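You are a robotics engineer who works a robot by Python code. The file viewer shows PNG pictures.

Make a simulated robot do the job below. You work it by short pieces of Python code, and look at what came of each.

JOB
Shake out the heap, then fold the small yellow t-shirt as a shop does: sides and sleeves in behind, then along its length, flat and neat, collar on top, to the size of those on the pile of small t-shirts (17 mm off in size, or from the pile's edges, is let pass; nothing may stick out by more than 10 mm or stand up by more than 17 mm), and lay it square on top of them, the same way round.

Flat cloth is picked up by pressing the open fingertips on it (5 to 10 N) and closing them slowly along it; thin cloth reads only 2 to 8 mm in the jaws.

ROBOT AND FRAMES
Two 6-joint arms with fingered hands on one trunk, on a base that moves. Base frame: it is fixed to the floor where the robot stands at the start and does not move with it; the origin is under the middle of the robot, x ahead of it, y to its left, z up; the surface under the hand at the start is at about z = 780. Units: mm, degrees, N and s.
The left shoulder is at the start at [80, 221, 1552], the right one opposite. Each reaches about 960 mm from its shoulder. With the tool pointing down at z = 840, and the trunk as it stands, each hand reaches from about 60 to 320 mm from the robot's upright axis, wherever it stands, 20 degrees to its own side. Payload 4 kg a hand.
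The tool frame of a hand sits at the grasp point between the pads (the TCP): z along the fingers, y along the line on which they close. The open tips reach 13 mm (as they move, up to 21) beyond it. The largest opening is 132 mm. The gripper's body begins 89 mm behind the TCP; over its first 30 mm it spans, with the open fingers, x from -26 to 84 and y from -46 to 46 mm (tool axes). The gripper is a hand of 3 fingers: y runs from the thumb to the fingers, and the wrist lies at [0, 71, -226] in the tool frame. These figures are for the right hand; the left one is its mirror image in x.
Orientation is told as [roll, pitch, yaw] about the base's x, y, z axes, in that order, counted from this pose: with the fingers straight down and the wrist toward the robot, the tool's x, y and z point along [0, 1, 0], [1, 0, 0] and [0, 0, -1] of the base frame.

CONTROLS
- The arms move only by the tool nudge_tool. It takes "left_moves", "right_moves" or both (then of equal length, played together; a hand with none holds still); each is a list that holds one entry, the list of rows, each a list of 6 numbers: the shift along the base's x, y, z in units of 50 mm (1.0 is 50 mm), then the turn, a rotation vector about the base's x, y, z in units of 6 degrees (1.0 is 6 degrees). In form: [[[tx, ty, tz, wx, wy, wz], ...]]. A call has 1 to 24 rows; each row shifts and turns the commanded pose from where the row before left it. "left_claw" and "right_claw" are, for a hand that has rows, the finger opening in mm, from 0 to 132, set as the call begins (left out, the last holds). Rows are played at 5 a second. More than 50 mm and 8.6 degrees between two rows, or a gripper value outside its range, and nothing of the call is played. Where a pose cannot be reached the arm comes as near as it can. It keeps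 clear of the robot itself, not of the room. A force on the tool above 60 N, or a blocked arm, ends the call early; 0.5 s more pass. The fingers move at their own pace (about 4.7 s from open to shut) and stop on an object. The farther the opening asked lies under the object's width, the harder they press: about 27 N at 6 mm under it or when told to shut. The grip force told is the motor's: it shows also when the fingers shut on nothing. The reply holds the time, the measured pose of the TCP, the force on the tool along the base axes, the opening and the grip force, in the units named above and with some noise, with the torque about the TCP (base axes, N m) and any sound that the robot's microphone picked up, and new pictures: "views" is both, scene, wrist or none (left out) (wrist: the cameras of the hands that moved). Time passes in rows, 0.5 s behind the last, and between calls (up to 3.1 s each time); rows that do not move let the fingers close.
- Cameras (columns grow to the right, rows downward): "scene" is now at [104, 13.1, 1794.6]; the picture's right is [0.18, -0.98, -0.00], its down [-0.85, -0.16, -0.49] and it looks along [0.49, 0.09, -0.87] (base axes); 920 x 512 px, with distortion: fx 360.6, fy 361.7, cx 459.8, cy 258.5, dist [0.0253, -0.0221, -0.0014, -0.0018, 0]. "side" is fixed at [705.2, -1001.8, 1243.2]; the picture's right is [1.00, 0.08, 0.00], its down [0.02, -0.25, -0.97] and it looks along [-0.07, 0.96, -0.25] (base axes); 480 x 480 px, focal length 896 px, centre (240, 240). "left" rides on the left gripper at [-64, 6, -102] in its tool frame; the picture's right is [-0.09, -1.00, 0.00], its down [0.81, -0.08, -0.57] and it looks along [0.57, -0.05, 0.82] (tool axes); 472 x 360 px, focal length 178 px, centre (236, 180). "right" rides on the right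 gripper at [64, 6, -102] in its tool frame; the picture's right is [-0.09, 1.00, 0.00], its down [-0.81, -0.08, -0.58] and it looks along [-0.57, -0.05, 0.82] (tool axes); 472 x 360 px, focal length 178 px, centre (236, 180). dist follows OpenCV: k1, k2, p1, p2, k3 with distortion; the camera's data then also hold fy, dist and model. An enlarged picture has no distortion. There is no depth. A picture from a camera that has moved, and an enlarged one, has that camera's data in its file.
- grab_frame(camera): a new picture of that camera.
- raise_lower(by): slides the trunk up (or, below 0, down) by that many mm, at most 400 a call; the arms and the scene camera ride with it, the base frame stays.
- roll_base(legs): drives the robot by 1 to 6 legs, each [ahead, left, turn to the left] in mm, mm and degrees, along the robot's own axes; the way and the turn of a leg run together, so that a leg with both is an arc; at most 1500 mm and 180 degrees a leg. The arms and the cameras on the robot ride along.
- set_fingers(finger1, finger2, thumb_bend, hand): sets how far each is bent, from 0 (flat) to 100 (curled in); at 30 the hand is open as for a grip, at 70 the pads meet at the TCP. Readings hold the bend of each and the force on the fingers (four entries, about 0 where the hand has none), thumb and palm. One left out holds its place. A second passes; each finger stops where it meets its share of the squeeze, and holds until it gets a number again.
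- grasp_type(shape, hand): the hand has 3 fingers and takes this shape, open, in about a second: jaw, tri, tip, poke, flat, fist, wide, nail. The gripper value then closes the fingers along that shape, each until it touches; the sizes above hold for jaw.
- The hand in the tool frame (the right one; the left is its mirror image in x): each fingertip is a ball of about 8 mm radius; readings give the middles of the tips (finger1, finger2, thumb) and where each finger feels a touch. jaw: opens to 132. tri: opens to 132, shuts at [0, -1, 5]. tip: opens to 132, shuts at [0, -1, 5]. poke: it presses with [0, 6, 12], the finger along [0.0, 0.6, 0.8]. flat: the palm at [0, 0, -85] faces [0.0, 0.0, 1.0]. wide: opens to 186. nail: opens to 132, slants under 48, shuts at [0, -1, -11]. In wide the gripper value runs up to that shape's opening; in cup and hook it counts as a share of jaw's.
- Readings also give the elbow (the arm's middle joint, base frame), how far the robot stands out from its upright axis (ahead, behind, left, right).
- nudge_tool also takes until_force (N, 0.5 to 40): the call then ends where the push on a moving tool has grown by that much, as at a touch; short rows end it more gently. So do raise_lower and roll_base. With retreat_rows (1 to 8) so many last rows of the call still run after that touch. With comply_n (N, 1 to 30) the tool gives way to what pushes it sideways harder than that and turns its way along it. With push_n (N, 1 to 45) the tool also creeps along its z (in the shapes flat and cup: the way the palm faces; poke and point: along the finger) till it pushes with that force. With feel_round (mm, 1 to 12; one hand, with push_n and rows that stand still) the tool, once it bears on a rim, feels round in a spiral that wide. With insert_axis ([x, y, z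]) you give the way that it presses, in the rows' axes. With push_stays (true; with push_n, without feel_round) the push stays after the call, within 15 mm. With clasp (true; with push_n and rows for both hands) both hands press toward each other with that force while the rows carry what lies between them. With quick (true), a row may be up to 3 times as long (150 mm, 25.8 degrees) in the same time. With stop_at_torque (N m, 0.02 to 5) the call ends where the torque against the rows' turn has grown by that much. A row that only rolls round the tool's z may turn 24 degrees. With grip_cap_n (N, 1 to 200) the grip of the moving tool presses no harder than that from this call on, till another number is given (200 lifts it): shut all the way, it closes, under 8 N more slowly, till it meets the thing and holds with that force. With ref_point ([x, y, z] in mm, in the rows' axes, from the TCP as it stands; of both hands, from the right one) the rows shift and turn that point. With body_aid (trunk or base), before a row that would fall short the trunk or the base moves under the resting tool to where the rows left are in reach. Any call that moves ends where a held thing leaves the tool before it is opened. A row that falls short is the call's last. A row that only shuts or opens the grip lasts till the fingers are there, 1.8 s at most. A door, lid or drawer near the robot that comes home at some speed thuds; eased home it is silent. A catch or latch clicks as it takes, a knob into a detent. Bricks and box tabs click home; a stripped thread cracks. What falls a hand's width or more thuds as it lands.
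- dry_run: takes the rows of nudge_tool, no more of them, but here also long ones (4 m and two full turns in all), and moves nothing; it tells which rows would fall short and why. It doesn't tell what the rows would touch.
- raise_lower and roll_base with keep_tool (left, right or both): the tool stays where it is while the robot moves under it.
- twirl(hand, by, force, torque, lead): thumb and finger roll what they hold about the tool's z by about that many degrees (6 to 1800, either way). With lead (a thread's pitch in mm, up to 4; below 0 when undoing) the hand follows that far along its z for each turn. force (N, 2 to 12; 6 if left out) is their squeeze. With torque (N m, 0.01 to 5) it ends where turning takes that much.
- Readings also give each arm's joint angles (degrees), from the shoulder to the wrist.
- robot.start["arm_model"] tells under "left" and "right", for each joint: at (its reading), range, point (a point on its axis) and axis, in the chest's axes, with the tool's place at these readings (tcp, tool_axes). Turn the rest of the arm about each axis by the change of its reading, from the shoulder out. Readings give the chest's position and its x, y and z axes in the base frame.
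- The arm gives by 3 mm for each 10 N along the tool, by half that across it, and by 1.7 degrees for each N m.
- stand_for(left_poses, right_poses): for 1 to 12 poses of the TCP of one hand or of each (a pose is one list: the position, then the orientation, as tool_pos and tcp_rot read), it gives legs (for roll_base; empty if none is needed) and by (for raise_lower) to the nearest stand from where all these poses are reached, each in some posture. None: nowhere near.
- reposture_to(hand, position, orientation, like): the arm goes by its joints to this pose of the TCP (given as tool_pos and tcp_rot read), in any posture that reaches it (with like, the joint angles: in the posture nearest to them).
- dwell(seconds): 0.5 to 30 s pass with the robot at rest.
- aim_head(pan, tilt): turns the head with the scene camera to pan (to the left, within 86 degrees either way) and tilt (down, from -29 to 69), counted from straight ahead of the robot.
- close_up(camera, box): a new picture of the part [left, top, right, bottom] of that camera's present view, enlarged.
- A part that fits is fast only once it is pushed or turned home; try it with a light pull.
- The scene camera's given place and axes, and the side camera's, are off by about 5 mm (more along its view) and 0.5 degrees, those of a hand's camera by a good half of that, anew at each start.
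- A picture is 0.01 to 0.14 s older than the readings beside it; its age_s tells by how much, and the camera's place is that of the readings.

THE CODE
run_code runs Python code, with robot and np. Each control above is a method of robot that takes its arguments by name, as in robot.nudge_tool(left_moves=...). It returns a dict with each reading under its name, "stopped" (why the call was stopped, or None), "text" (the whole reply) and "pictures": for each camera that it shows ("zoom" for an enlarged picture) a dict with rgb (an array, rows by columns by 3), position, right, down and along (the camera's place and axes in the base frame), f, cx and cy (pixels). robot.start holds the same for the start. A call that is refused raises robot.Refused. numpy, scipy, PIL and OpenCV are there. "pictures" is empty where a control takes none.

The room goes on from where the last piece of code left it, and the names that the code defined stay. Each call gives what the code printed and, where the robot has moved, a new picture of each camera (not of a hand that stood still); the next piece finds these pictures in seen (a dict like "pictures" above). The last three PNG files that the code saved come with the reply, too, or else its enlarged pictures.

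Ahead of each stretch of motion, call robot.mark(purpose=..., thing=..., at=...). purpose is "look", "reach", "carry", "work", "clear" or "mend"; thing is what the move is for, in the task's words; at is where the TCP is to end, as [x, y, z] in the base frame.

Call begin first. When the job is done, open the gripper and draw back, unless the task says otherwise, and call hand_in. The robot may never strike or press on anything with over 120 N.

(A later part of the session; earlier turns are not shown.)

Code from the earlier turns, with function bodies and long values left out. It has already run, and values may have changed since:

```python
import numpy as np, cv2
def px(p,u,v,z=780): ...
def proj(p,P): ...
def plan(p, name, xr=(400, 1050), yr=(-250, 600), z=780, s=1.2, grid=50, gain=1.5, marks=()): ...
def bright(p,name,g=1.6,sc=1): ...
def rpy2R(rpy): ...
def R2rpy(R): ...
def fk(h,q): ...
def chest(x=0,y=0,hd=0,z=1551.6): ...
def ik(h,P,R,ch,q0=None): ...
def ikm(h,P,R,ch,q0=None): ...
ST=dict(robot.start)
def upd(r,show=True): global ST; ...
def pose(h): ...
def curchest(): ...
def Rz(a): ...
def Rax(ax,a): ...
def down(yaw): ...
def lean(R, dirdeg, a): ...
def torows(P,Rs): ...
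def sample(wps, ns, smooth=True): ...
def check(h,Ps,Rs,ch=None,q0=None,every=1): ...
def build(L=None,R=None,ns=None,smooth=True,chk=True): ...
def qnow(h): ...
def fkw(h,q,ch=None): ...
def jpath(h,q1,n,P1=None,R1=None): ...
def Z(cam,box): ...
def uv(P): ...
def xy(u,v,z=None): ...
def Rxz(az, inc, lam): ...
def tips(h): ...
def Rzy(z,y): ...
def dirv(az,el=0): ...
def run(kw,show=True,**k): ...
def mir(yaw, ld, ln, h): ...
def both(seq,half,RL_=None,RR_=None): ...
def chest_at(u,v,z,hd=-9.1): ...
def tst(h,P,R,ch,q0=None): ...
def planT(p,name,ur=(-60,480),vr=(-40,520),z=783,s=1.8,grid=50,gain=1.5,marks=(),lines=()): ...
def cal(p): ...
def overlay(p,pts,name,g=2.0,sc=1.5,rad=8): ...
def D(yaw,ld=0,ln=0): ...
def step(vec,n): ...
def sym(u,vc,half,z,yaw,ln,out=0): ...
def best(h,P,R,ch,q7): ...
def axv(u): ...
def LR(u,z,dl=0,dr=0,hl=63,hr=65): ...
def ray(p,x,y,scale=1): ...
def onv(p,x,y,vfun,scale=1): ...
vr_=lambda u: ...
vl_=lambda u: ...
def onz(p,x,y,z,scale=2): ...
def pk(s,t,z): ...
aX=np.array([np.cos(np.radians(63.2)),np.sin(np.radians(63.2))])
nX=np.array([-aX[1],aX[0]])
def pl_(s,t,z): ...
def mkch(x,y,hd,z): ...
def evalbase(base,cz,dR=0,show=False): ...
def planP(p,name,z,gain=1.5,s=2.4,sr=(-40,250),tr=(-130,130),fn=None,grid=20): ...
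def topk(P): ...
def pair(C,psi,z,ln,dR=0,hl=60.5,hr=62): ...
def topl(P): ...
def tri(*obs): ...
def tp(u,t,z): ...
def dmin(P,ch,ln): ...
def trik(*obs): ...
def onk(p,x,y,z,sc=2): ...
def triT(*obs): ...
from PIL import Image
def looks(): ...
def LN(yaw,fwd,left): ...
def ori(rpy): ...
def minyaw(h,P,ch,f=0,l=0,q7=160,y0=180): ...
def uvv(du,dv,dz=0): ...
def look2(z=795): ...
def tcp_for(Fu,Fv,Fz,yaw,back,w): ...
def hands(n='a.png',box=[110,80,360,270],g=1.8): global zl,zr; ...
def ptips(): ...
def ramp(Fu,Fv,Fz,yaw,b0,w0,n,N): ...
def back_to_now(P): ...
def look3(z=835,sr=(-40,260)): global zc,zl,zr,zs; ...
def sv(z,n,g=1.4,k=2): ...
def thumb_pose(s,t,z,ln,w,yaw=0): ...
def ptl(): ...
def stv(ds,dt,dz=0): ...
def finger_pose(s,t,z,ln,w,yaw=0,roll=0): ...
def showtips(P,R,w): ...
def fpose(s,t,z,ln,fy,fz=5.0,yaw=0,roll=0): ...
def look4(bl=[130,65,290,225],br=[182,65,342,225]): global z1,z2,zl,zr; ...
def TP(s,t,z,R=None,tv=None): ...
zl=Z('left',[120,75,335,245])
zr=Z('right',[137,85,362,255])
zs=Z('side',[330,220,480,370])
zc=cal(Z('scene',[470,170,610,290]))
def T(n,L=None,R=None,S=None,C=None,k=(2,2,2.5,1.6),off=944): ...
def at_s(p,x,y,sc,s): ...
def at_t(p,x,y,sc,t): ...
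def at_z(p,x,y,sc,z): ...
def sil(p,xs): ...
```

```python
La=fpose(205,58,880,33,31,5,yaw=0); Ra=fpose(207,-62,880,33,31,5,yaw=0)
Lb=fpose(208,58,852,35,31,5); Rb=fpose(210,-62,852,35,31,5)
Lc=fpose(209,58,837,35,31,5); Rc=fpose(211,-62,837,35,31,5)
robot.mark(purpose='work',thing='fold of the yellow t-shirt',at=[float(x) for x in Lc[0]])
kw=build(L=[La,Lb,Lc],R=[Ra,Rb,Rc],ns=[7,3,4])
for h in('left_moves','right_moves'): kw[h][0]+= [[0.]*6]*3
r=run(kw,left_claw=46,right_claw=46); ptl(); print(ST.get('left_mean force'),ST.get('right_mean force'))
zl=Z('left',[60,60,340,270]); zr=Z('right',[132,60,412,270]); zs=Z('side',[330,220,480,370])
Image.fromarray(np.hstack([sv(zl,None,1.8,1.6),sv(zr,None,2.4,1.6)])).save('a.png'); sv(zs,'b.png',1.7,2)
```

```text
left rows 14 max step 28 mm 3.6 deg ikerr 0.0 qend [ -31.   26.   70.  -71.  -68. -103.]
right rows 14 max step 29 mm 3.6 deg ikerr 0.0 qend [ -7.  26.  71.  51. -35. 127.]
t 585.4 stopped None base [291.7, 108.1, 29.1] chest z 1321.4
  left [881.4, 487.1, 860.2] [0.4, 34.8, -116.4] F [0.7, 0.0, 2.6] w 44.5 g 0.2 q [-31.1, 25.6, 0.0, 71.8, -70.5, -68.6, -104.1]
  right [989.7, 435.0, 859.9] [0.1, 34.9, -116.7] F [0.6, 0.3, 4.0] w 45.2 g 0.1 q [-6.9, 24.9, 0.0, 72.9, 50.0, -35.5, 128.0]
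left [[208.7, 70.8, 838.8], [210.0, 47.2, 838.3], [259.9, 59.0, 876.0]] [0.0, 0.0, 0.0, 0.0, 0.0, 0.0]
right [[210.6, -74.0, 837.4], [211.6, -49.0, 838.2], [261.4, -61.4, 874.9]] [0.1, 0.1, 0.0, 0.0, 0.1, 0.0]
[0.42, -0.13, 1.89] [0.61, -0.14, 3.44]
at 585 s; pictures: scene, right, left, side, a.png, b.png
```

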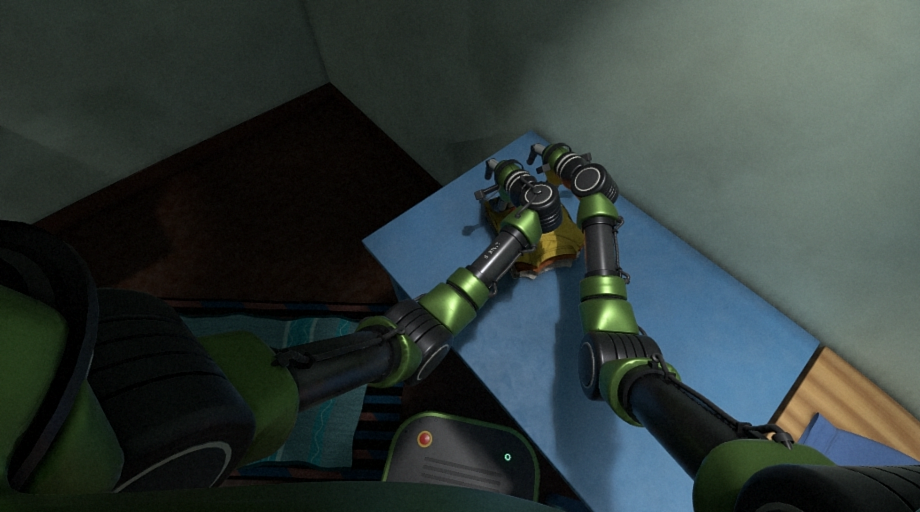

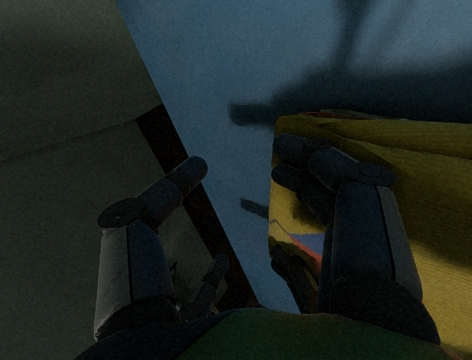

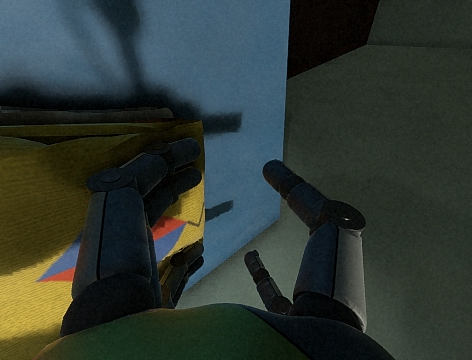

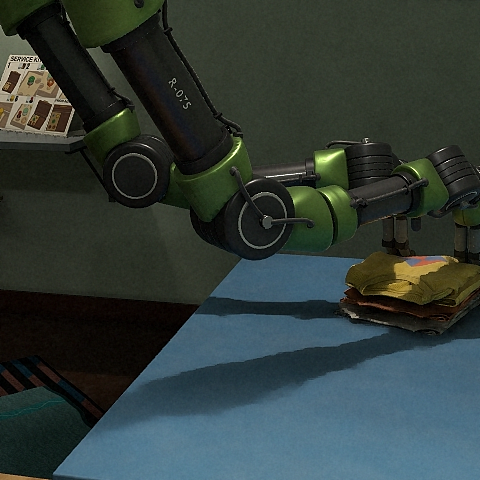

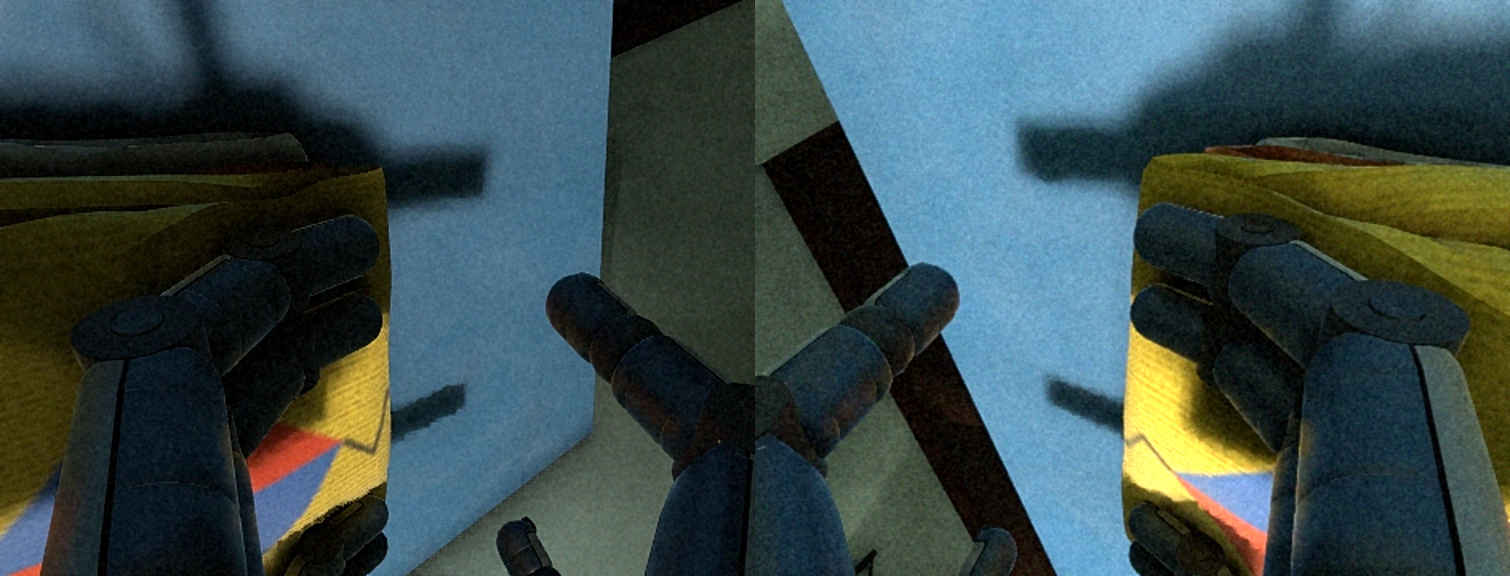

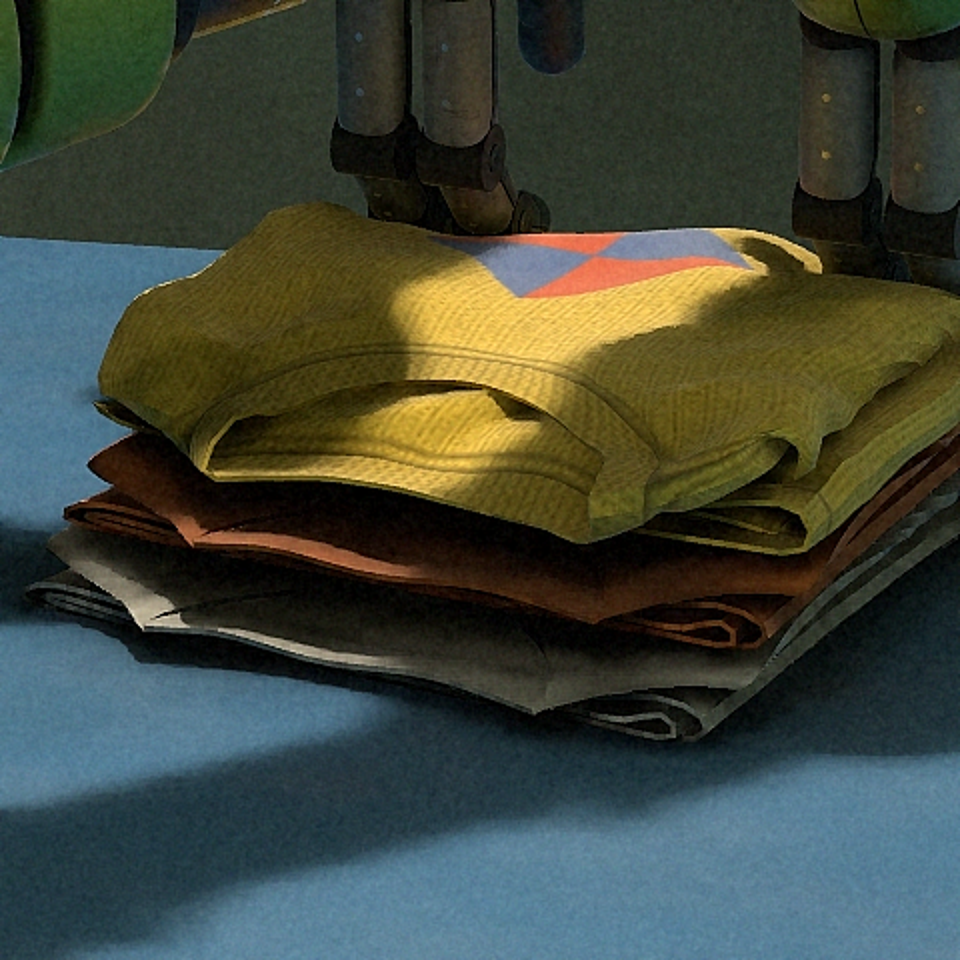

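```python
rows=step(stv(0,0,-4),2)+[[0.]*6]*4
r=upd(robot.nudge_tool(left_moves=[rows],right_moves=[step(stv(0,0,-3.5),2)+[[0.]*6]*4],left_claw=50,right_claw=50)); print(ST.get('left_mean force'),ST.get('right_mean force')); ptl()
rows=step(stv(0,0,20),3)+step(stv(-6,0,26),3)
r=upd(robot.nudge_tool(left_moves=[rows],right_moves=[rows])); ptl()
zl=Z('left',[60,60,340,270]); zr=Z('right',[132,60,412,270]); zs=Z('side',[330,220,480,370])
Image.fromarray(np.hstack([sv(zl,None,1.8,1.6),sv(zr,None,2.4,1.6)])).save('a.png'); sv(zs,'b.png',1.7,2)
for x,y in sil(zs,range(200,480,25)): print(x,y,at_s(zs,x,y,1,200))
```

```text
t 587.3 stopped None base [291.7, 108.1, 29.1] chest z 1321.4
  left [882.0, 487.3, 859.5] [0.5, 34.8, -116.3] F [0.5, 1.6, 9.5] w 48.6 g 0.1 q [-31.1, 25.9, 0.0, 71.2, -70.6, -68.4, -103.6]
  right [990.3, 435.7, 859.7] [0.2, 35.0, -116.6] F [1.0, 2.4, 8.7] w 49.1 g 0.1 q [-6.8, 25.1, 0.0, 72.3, 50.4, -35.2, 127.5]
[0.57, 1.48, 8.15] [1.06, 1.49, 8.11]
left [[208.6, 70.2, 836.7], [208.0, 46.1, 837.1], [261.7, 58.0, 875.6]] [0.0, 0.0, 0.1, 0.0, 0.0, 0.0]
right [[210.8, -74.8, 837.5], [210.7, -49.8, 837.9], [264.6, -61.4, 875.9]] [0.0, 0.1, 0.0, 0.2, 0.1, 0.0]
t 589.0 stopped None base [291.7, 108.1, 29.1] chest z 1321.3
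  left [879.2, 481.5, 901.5] [0.1, 35.3, -116.5] F [0.6, 0.2, -0.1] w 49.6 g 0.0 q [-31.9, 25.7, 0.0, 78.4, -69.1, -71.5, -110.4]
  right [987.2, 429.5, 900.7] [0.0, 35.0, -116.6] F [1.0, 0.3, -0.3] w 50.2 g 0.1 q [-6.5, 24.5, 0.0, 80.4, 43.9, -40.5, 136.0]
left [[200.7, 69.2, 877.1], [200.3, 46.2, 877.5], [255.1, 57.9, 917.9]] [0.1, 0.1, 0.1, 0.0, 0.0, 0.0]
right [[203.5, -73.5, 877.0], [202.6, -49.9, 878.2], [257.7, -61.4, 916.9]] [0.1, 0.1, 0.1, 0.1, 0.0, 0.0]
200 146 [200.   78.  819.5]
225 134 [200.   64.4 828.1]
250 144 [200.   50.4 824.8]
275 114 [200.   37.6 842.9]
300 109 [200.   24.3 847.5]
325 131 [200.   10.4 837.7]
350 130 [200.   -2.8 840.2]
375 111 [200.  -15.3 852.1]
400 119 [200.  -28.5 849.8]
425 154 [200.  -42.4 833.5]
450 151 [200.  -55.1 837. ]
475 152 [200.  -67.7 838.4]
at 589 s; pictures: scene, right, left, side, a.png, b.png
```

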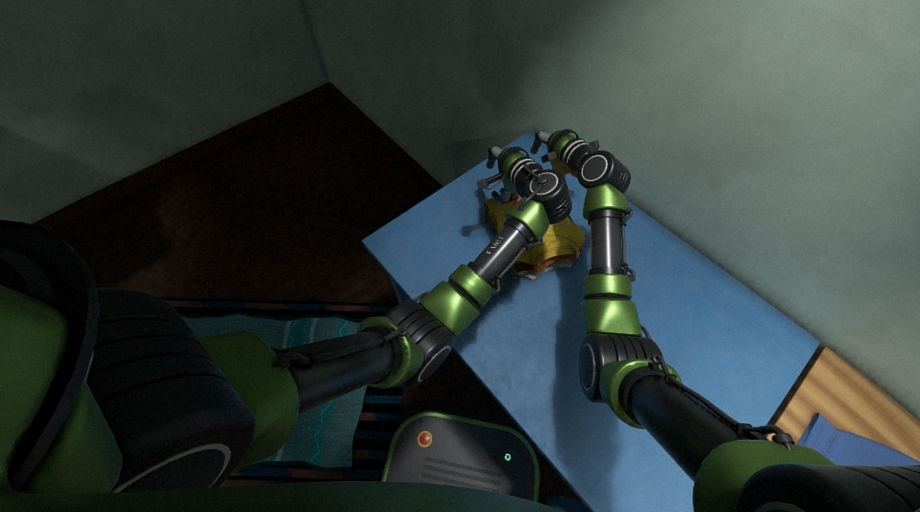

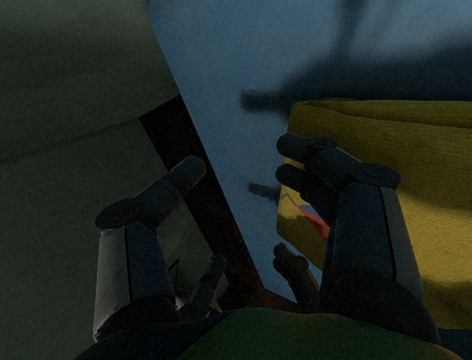

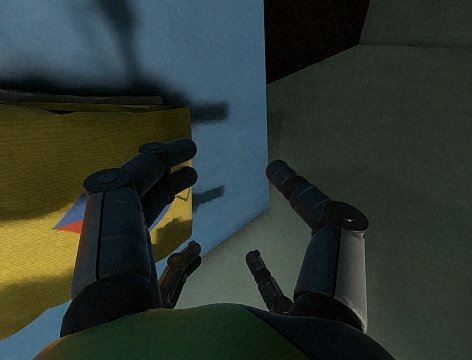

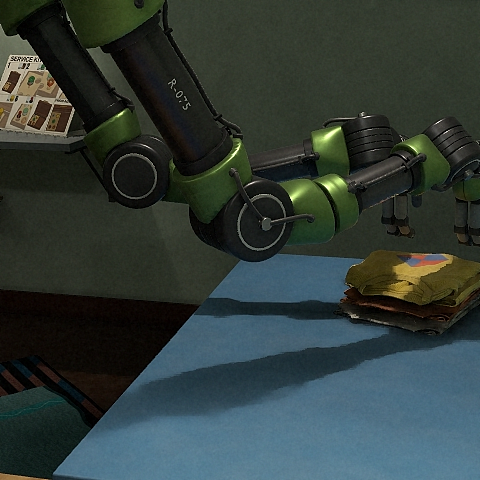

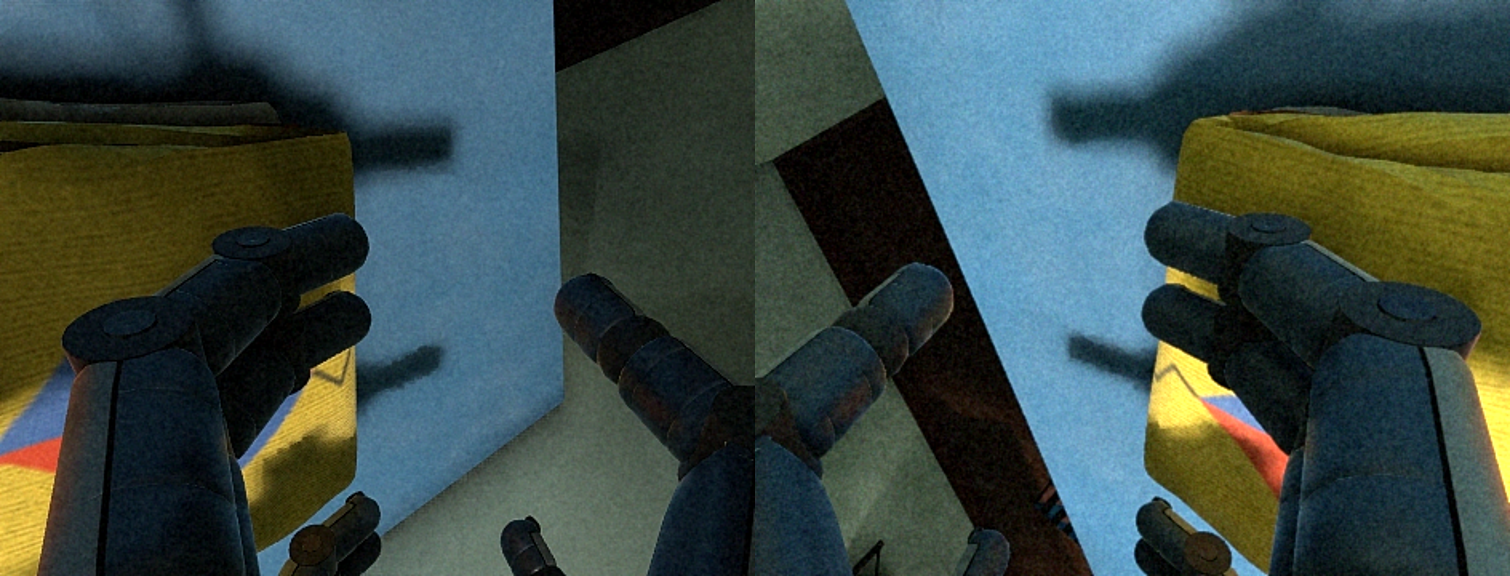

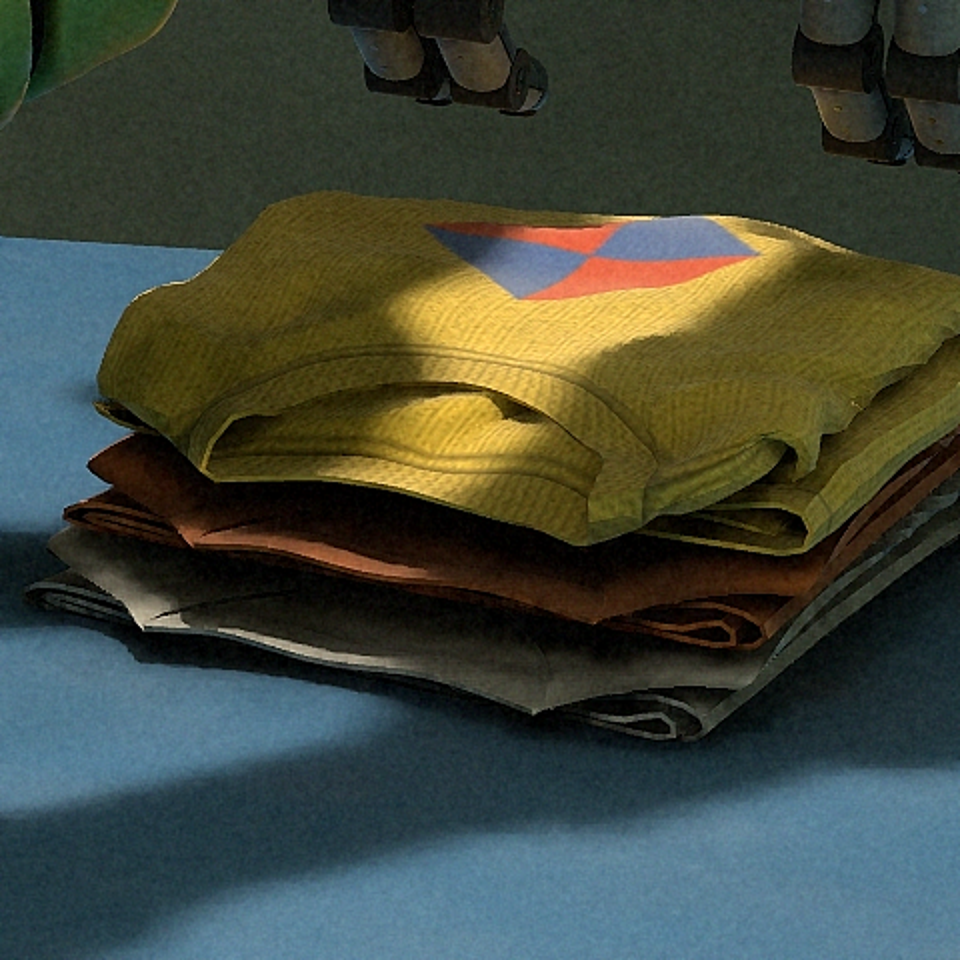

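```python
ptl()
zs=Z('side',[330,220,480,370]); zl=Z('left',[0,70,240,330]); zr=Z('right',[232,70,472,330])
Image.fromarray(np.hstack([sv(zl,None,2.2,2),sv(zr,None,2.8,2)])).save('a.png'); sv(zs,'b.png',2.1,2.5)
a=planP(zl,None,842,gain=2.4,s=3,sr=(60,250),tr=(-20,120),fn=pl_); b=planP(zr,None,842,gain=3,s=3,sr=(60,250),tr=(-120,20),fn=pl_)
Image.fromarray(np.hstack([a,b])).save('c.png')
print(topl(np.array(zl['position'])),topl(np.array(zr['position'])))
```

```text
left [[200.7, 69.2, 877.1], [200.3, 46.2, 877.5], [255.1, 57.9, 917.9]] [0.1, 0.1, 0.1, 0.0, 0.0, 0.0]
right [[203.5, -73.5, 877.0], [202.6, -49.9, 878.2], [257.7, -61.4, 916.9]] [0.1, 0.1, 0.1, 0.1, 0.0, 0.0]
[161.1 121.9 981.1] [ 164.6 -125.6  981.4]
at 589 s; pictures: a.png, b.png, c.png
```

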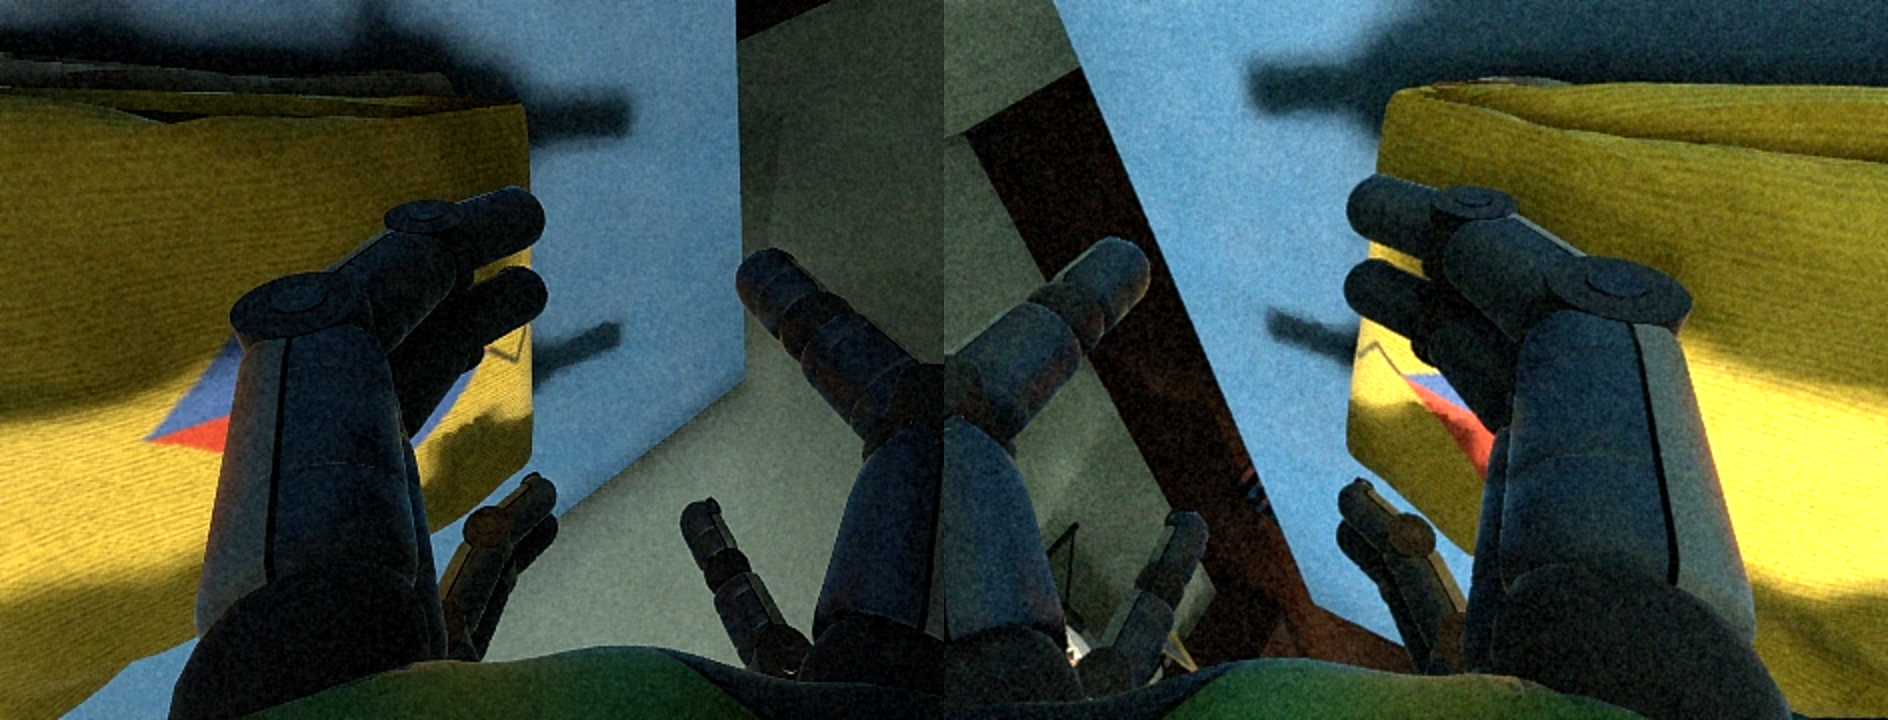

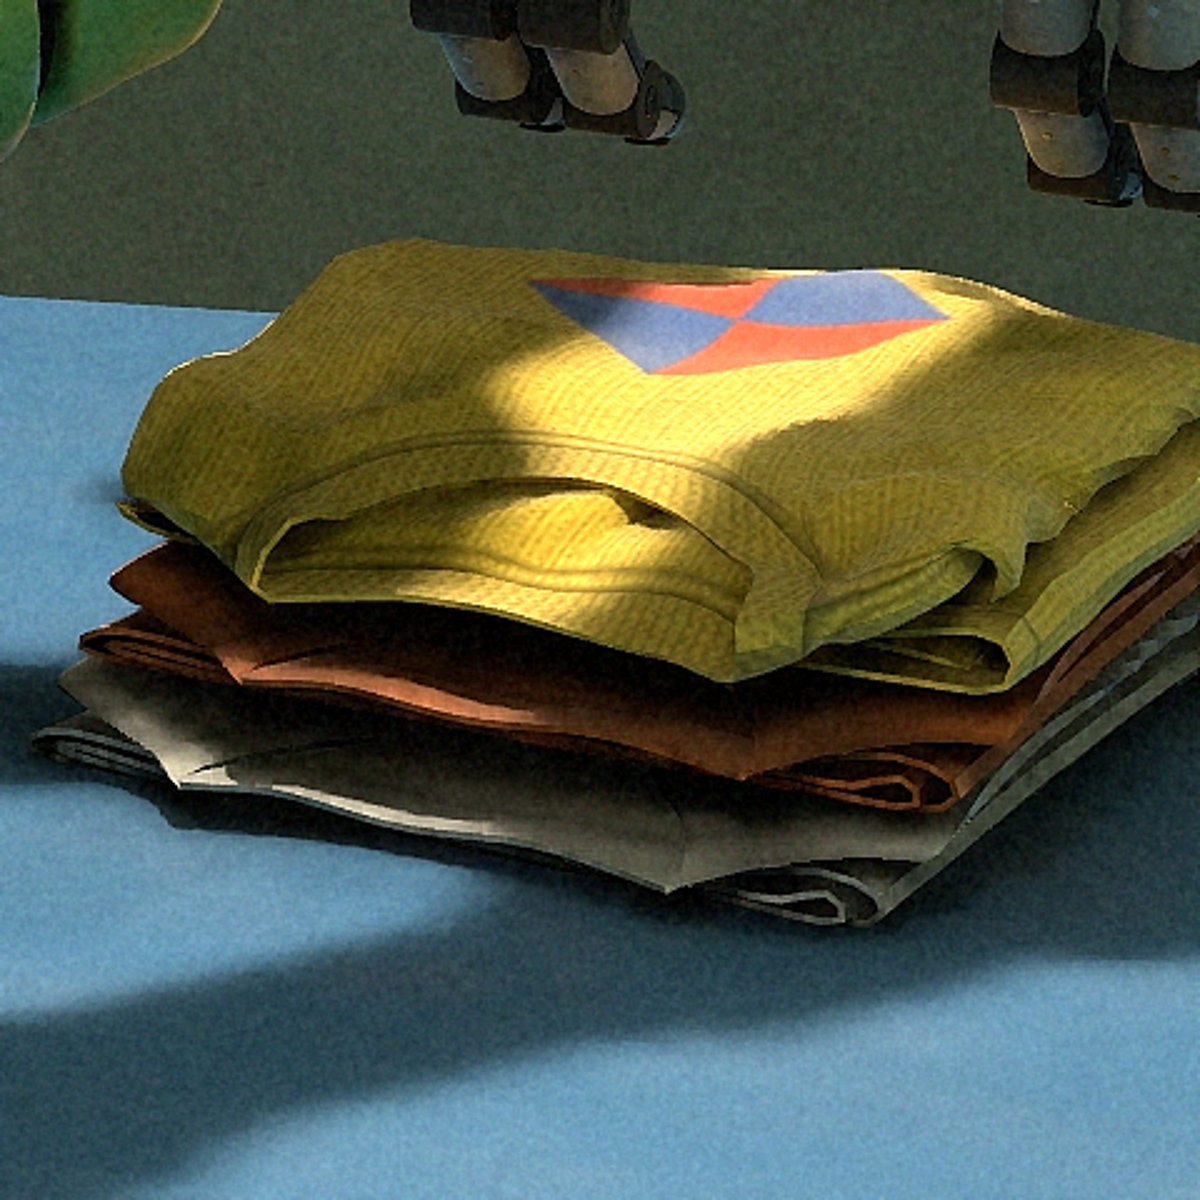

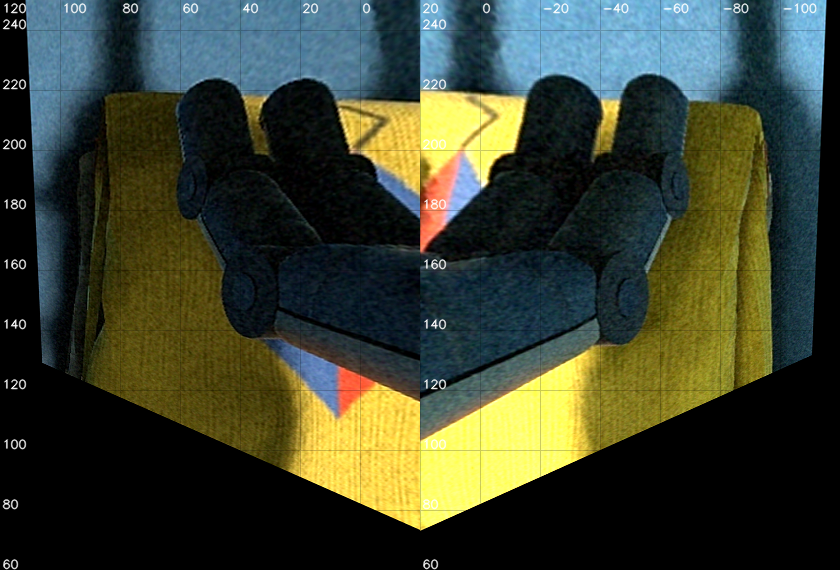

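```python
T('kite near',L=(145,441),S=(648,373))
T('kite far',L=(487,350),R=(1408,377))
T('string kink',L=(517,360),R=(1372,345))
print('left edge',at_t(zs,410,240,2.5,82),at_t(zs,340,258,2.5,86),at_t(zs,280,315,2.5,88),at_t(zs,195,360,2.5,88))
print('kite corners at s=150',at_s(zs,527,282,2.5,150),at_s(zs,735,320,2.5,150),at_s(zs,950,318,2.5,150))
for x,y in[(550,250),(700,267),(880,270),(950,275),(1050,310),(1190,340)]: print(at_s(zs,x,y,2.5,160),at_s(zs,x,y,2.5,180))
```

```text
kite near [113.3  13.4 849.4] [0.3, 0.3]
kite far [198.3   3.7 844.9] [1.0, 1.0]
string kink [210.7  -6.1 844.8] [0.8, 0.8]
left edge [156.9  82.  856.3] [129.8  86.  858.3] [104.8  88.  852.1] [ 63.6  88.  853. ]
kite corners at s=150 [150.   53.6 853.1] [150.    9.5 851.6] [150.  -34.2 858.5]
[160.   52.8 857.6] [180.   60.4 851.9]
[160.   20.9 858.6] [180.   28.  852.9]
[160.  -16.3 863.3] [180.   -9.7 857.7]
[160.  -30.5 864.4] [180.  -24.2 858.7]
[160.  -51.  860.2] [180.  -44.9 854.4]
[160.  -78.9 858.2] [180.  -73.3 852.5]
at 589 s; pictures: none, as the robot has not moved
```

```python
def pat(Lp,Rp,zp=839,ns=(4,3,3),hold=3,lift=True,show=True):
    W={}
    for h,p in(('L',Lp),('R',Rp)):
        if p is None: W[h]=None; continue
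        s,t,yw=p[:3]; z=p[3] if len(p)>3 else zp
        W[h]=[fpose(s,t,874,35,33,5,yaw=yw),fpose(s,t,852,35,33,5,yaw=yw),fpose(s,t,z,35,33,5,yaw=yw)]
    kw=build(L=W['L'],R=W['R'],ns=list(ns))
    for h in kw: kw[h][0]+=[[0.]*6]*hold
    robot.mark(purpose='work',thing='top of the folded yellow t-shirt',at=[float(x) for x in (W['L'] or W['R'])[-1][0]])
    return kw
kw=pat((152,68,-8),(180,-22,12))
print(robot.dry_run(**kw)['text'])
r=run(kw,left_claw=53,right_claw=53); ptl(); print(ST.get('left_mean force'),ST.get('right_mean force'))
zs=Z('side',[330,220,480,370]); sv(zs,'b.png',2.1,2)
```

```text
left rows 10 max step 19 mm 2.1 deg ikerr 0.0 qend [ -35.   18.   84.  -68.  -66. -110.]
right rows 10 max step 19 mm 3.0 deg ikerr 0.0 qend [ -6.  21.  78.  59. -47. 119.]
every row is in reach
left fingertips at the last pose, as now bent (base frame): [[827.0, 428.0, 838.0], [847.0, 414.0, 838.0], [868.0, 465.0, 879.0]]
right fingertips at the last pose, as now bent (base frame): [[942.0, 402.0, 840.0], [918.0, 408.0, 840.0], [944.0, 457.0, 879.0]]
t 592.1 stopped None base [291.7, 108.1, 29.1] chest z 1321.3
  left [850.8, 441.3, 862.6] [-0.2, 34.9, -125.1] F [0.8, 0.6, 1.5] w 53.0 g 0.1 q [-35.2, 17.2, 0.0, 84.8, -67.6, -66.3, -110.7]
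  right [936.6, 428.2, 863.1] [0.3, 35.1, -104.6] F [0.5, 0.4, 3.1] w 51.9 g 0.2 q [-6.1, 20.4, 0.0, 80.1, 58.1, -47.0, 119.9]
left [[153.4, 80.1, 839.2], [148.9, 56.9, 838.9], [208.3, 60.6, 879.8]] [0.0, 0.0, 0.0, 0.0, 0.0, 0.1]
right [[180.2, -34.8, 840.2], [176.8, -10.6, 839.1], [233.8, -11.2, 879.6]] [0.0, 0.0, 0.1, 0.0, 0.0, 0.0]
[0.56, 0.38, 1.25] [0.53, 0.07, 2.59]
at 592 s; pictures: scene, right, left, side, b.png
```

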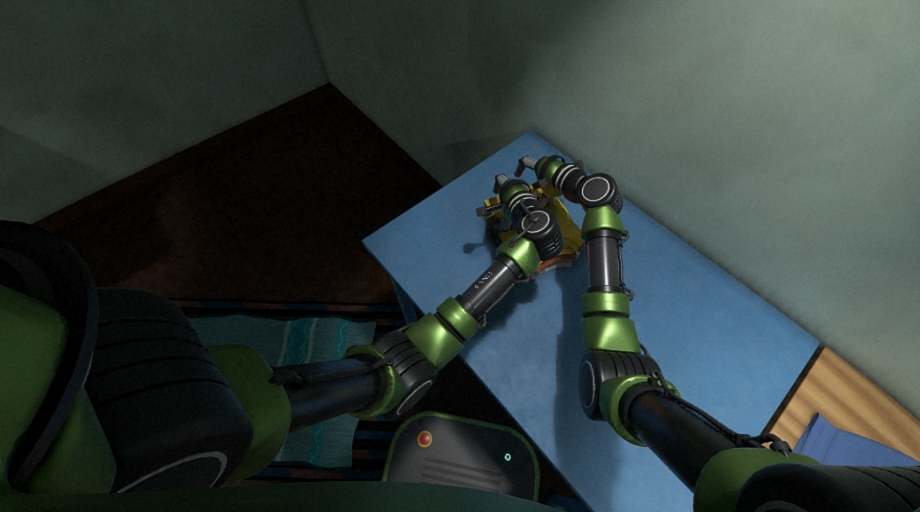

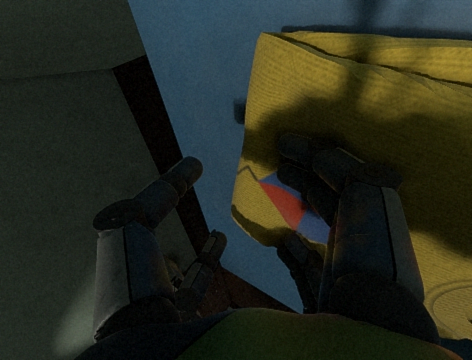

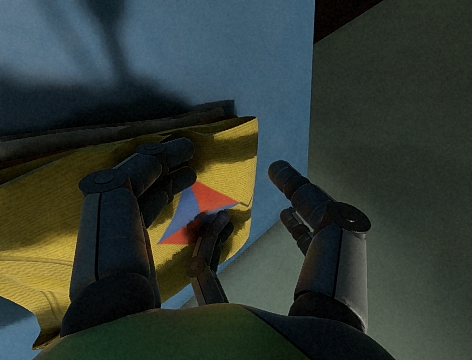

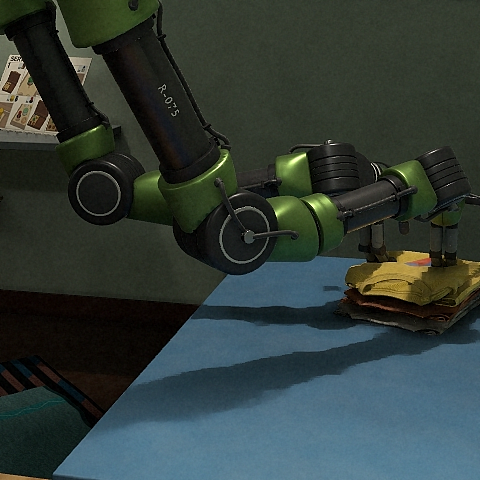

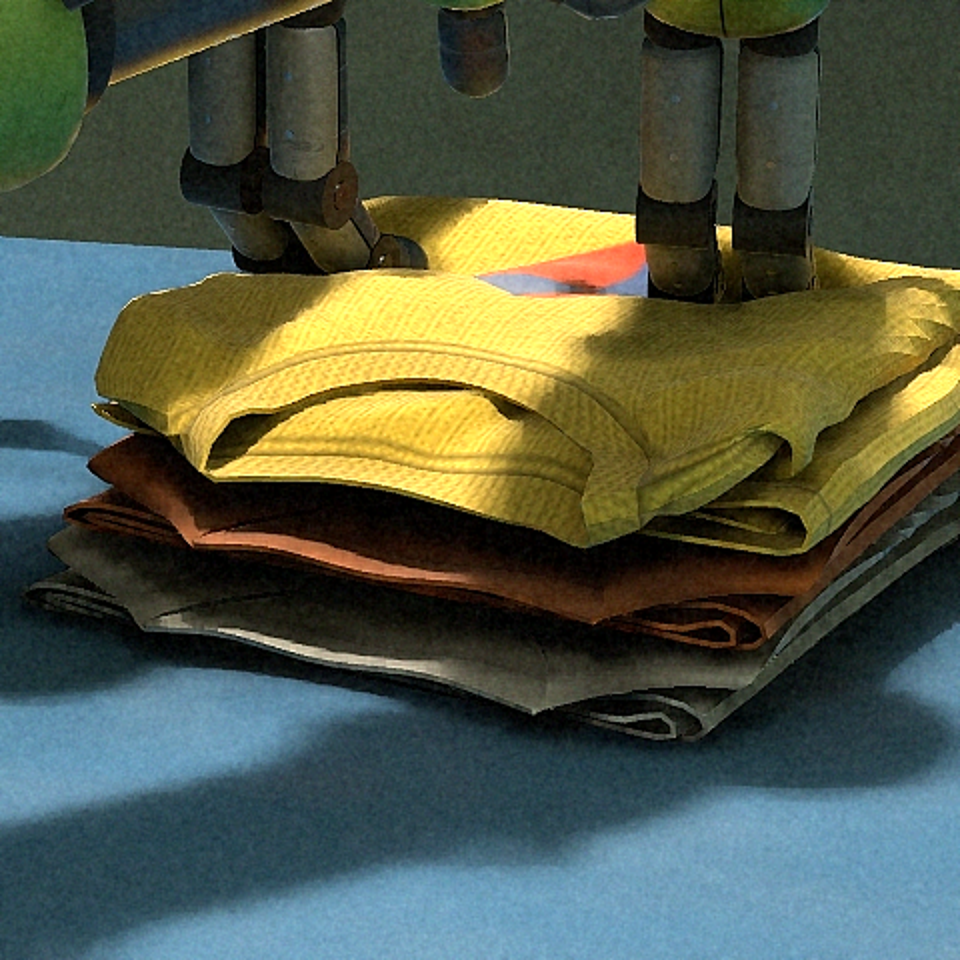

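```python
r=upd(robot.nudge_tool(left_moves=[step(stv(0,0,-5.5),2)+[[0.]*6]*3],right_moves=[step(stv(0,0,-4),2)+[[0.]*6]*3],left_claw=57,right_claw=57)); print(ST.get('left_mean force'),ST.get('right_mean force')); ptl()
PL,RL=pose('left'); PR,RR=pose('right')
kw=build(L=[(PL+stv(0,0,30),RL),fpose(85,72,884,35,36,5,yaw=-8)],R=[(PR+stv(0,0,30),RR),fpose(150,-66,884,35,36,5,yaw=5)],ns=[3,4]); r=run(kw); ptl()
zs=Z('side',[330,220,480,370]); zl=Z('left',[60,70,320,270]); zr=Z('right',[152,70,412,270])
Image.fromarray(np.hstack([sv(zl,None,2.0,2),sv(zr,None,2.6,2)])).save('a.png'); sv(zs,'b.png',2.0,2.5)
```

```text
t 594.1 stopped None base [291.7, 108.1, 29.1] chest z 1321.4
  left [850.9, 441.3, 860.5] [0.0, 34.9, -125.0] F [2.0, 1.6, 7.3] w 55.9 g 0.0 q [-35.1, 17.2, 0.0, 84.3, -67.7, -66.0, -110.1]
  right [936.7, 429.1, 861.9] [0.4, 35.2, -104.6] F [1.0, 2.5, 8.0] w 56.1 g 0.0 q [-6.1, 20.6, 0.0, 79.6, 58.4, -46.8, 119.5]
[1.69, 1.2, 6.41] [1.25, 1.83, 7.37]
left [[150.8, 80.8, 833.9], [149.6, 56.5, 836.3], [209.0, 60.4, 878.1]] [0.1, 0.0, 0.0, 0.1, 0.1, 0.0]
right [[181.1, -34.4, 837.8], [176.0, -10.7, 836.9], [235.8, -10.4, 879.3]] [0.0, 0.1, 0.1, 0.0, 0.0, 0.1]
left rows 7 max step 25 mm 0.1 deg ikerr 0.0 qend [ -42.   16.   94.  -68.  -76. -116.]
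right rows 7 max step 21 mm 1.7 deg ikerr 0.0 qend [ -2.  20.  88.  50. -49. 131.]
t 596.9 stopped None base [291.7, 108.1, 29.1] chest z 1321.3
  left [818.5, 383.6, 905.3] [0.1, 35.0, -124.6] F [0.5, -0.1, 0.1] w 57.0 g 0.1 q [-42.7, 15.0, 0.0, 95.1, -68.2, -76.3, -115.3]
  right [965.7, 382.5, 905.7] [-0.2, 35.0, -112.0] F [0.6, 0.3, -0.3] w 57.0 g 0.0 q [-1.9, 19.1, 0.0, 89.3, 50.2, -49.5, 131.0]
left [[84.7, 83.5, 878.7], [81.0, 59.6, 879.3], [142.9, 63.5, 923.0]] [0.0, 0.0, 0.0, 0.1, 0.0, 0.0]
right [[150.1, -77.8, 880.5], [148.1, -54.7, 879.7], [207.9, -61.4, 922.9]] [0.0, 0.0, 0.0, 0.1, 0.1, 0.1]
at 597 s; pictures: scene, right, left, side, a.png, b.png
```

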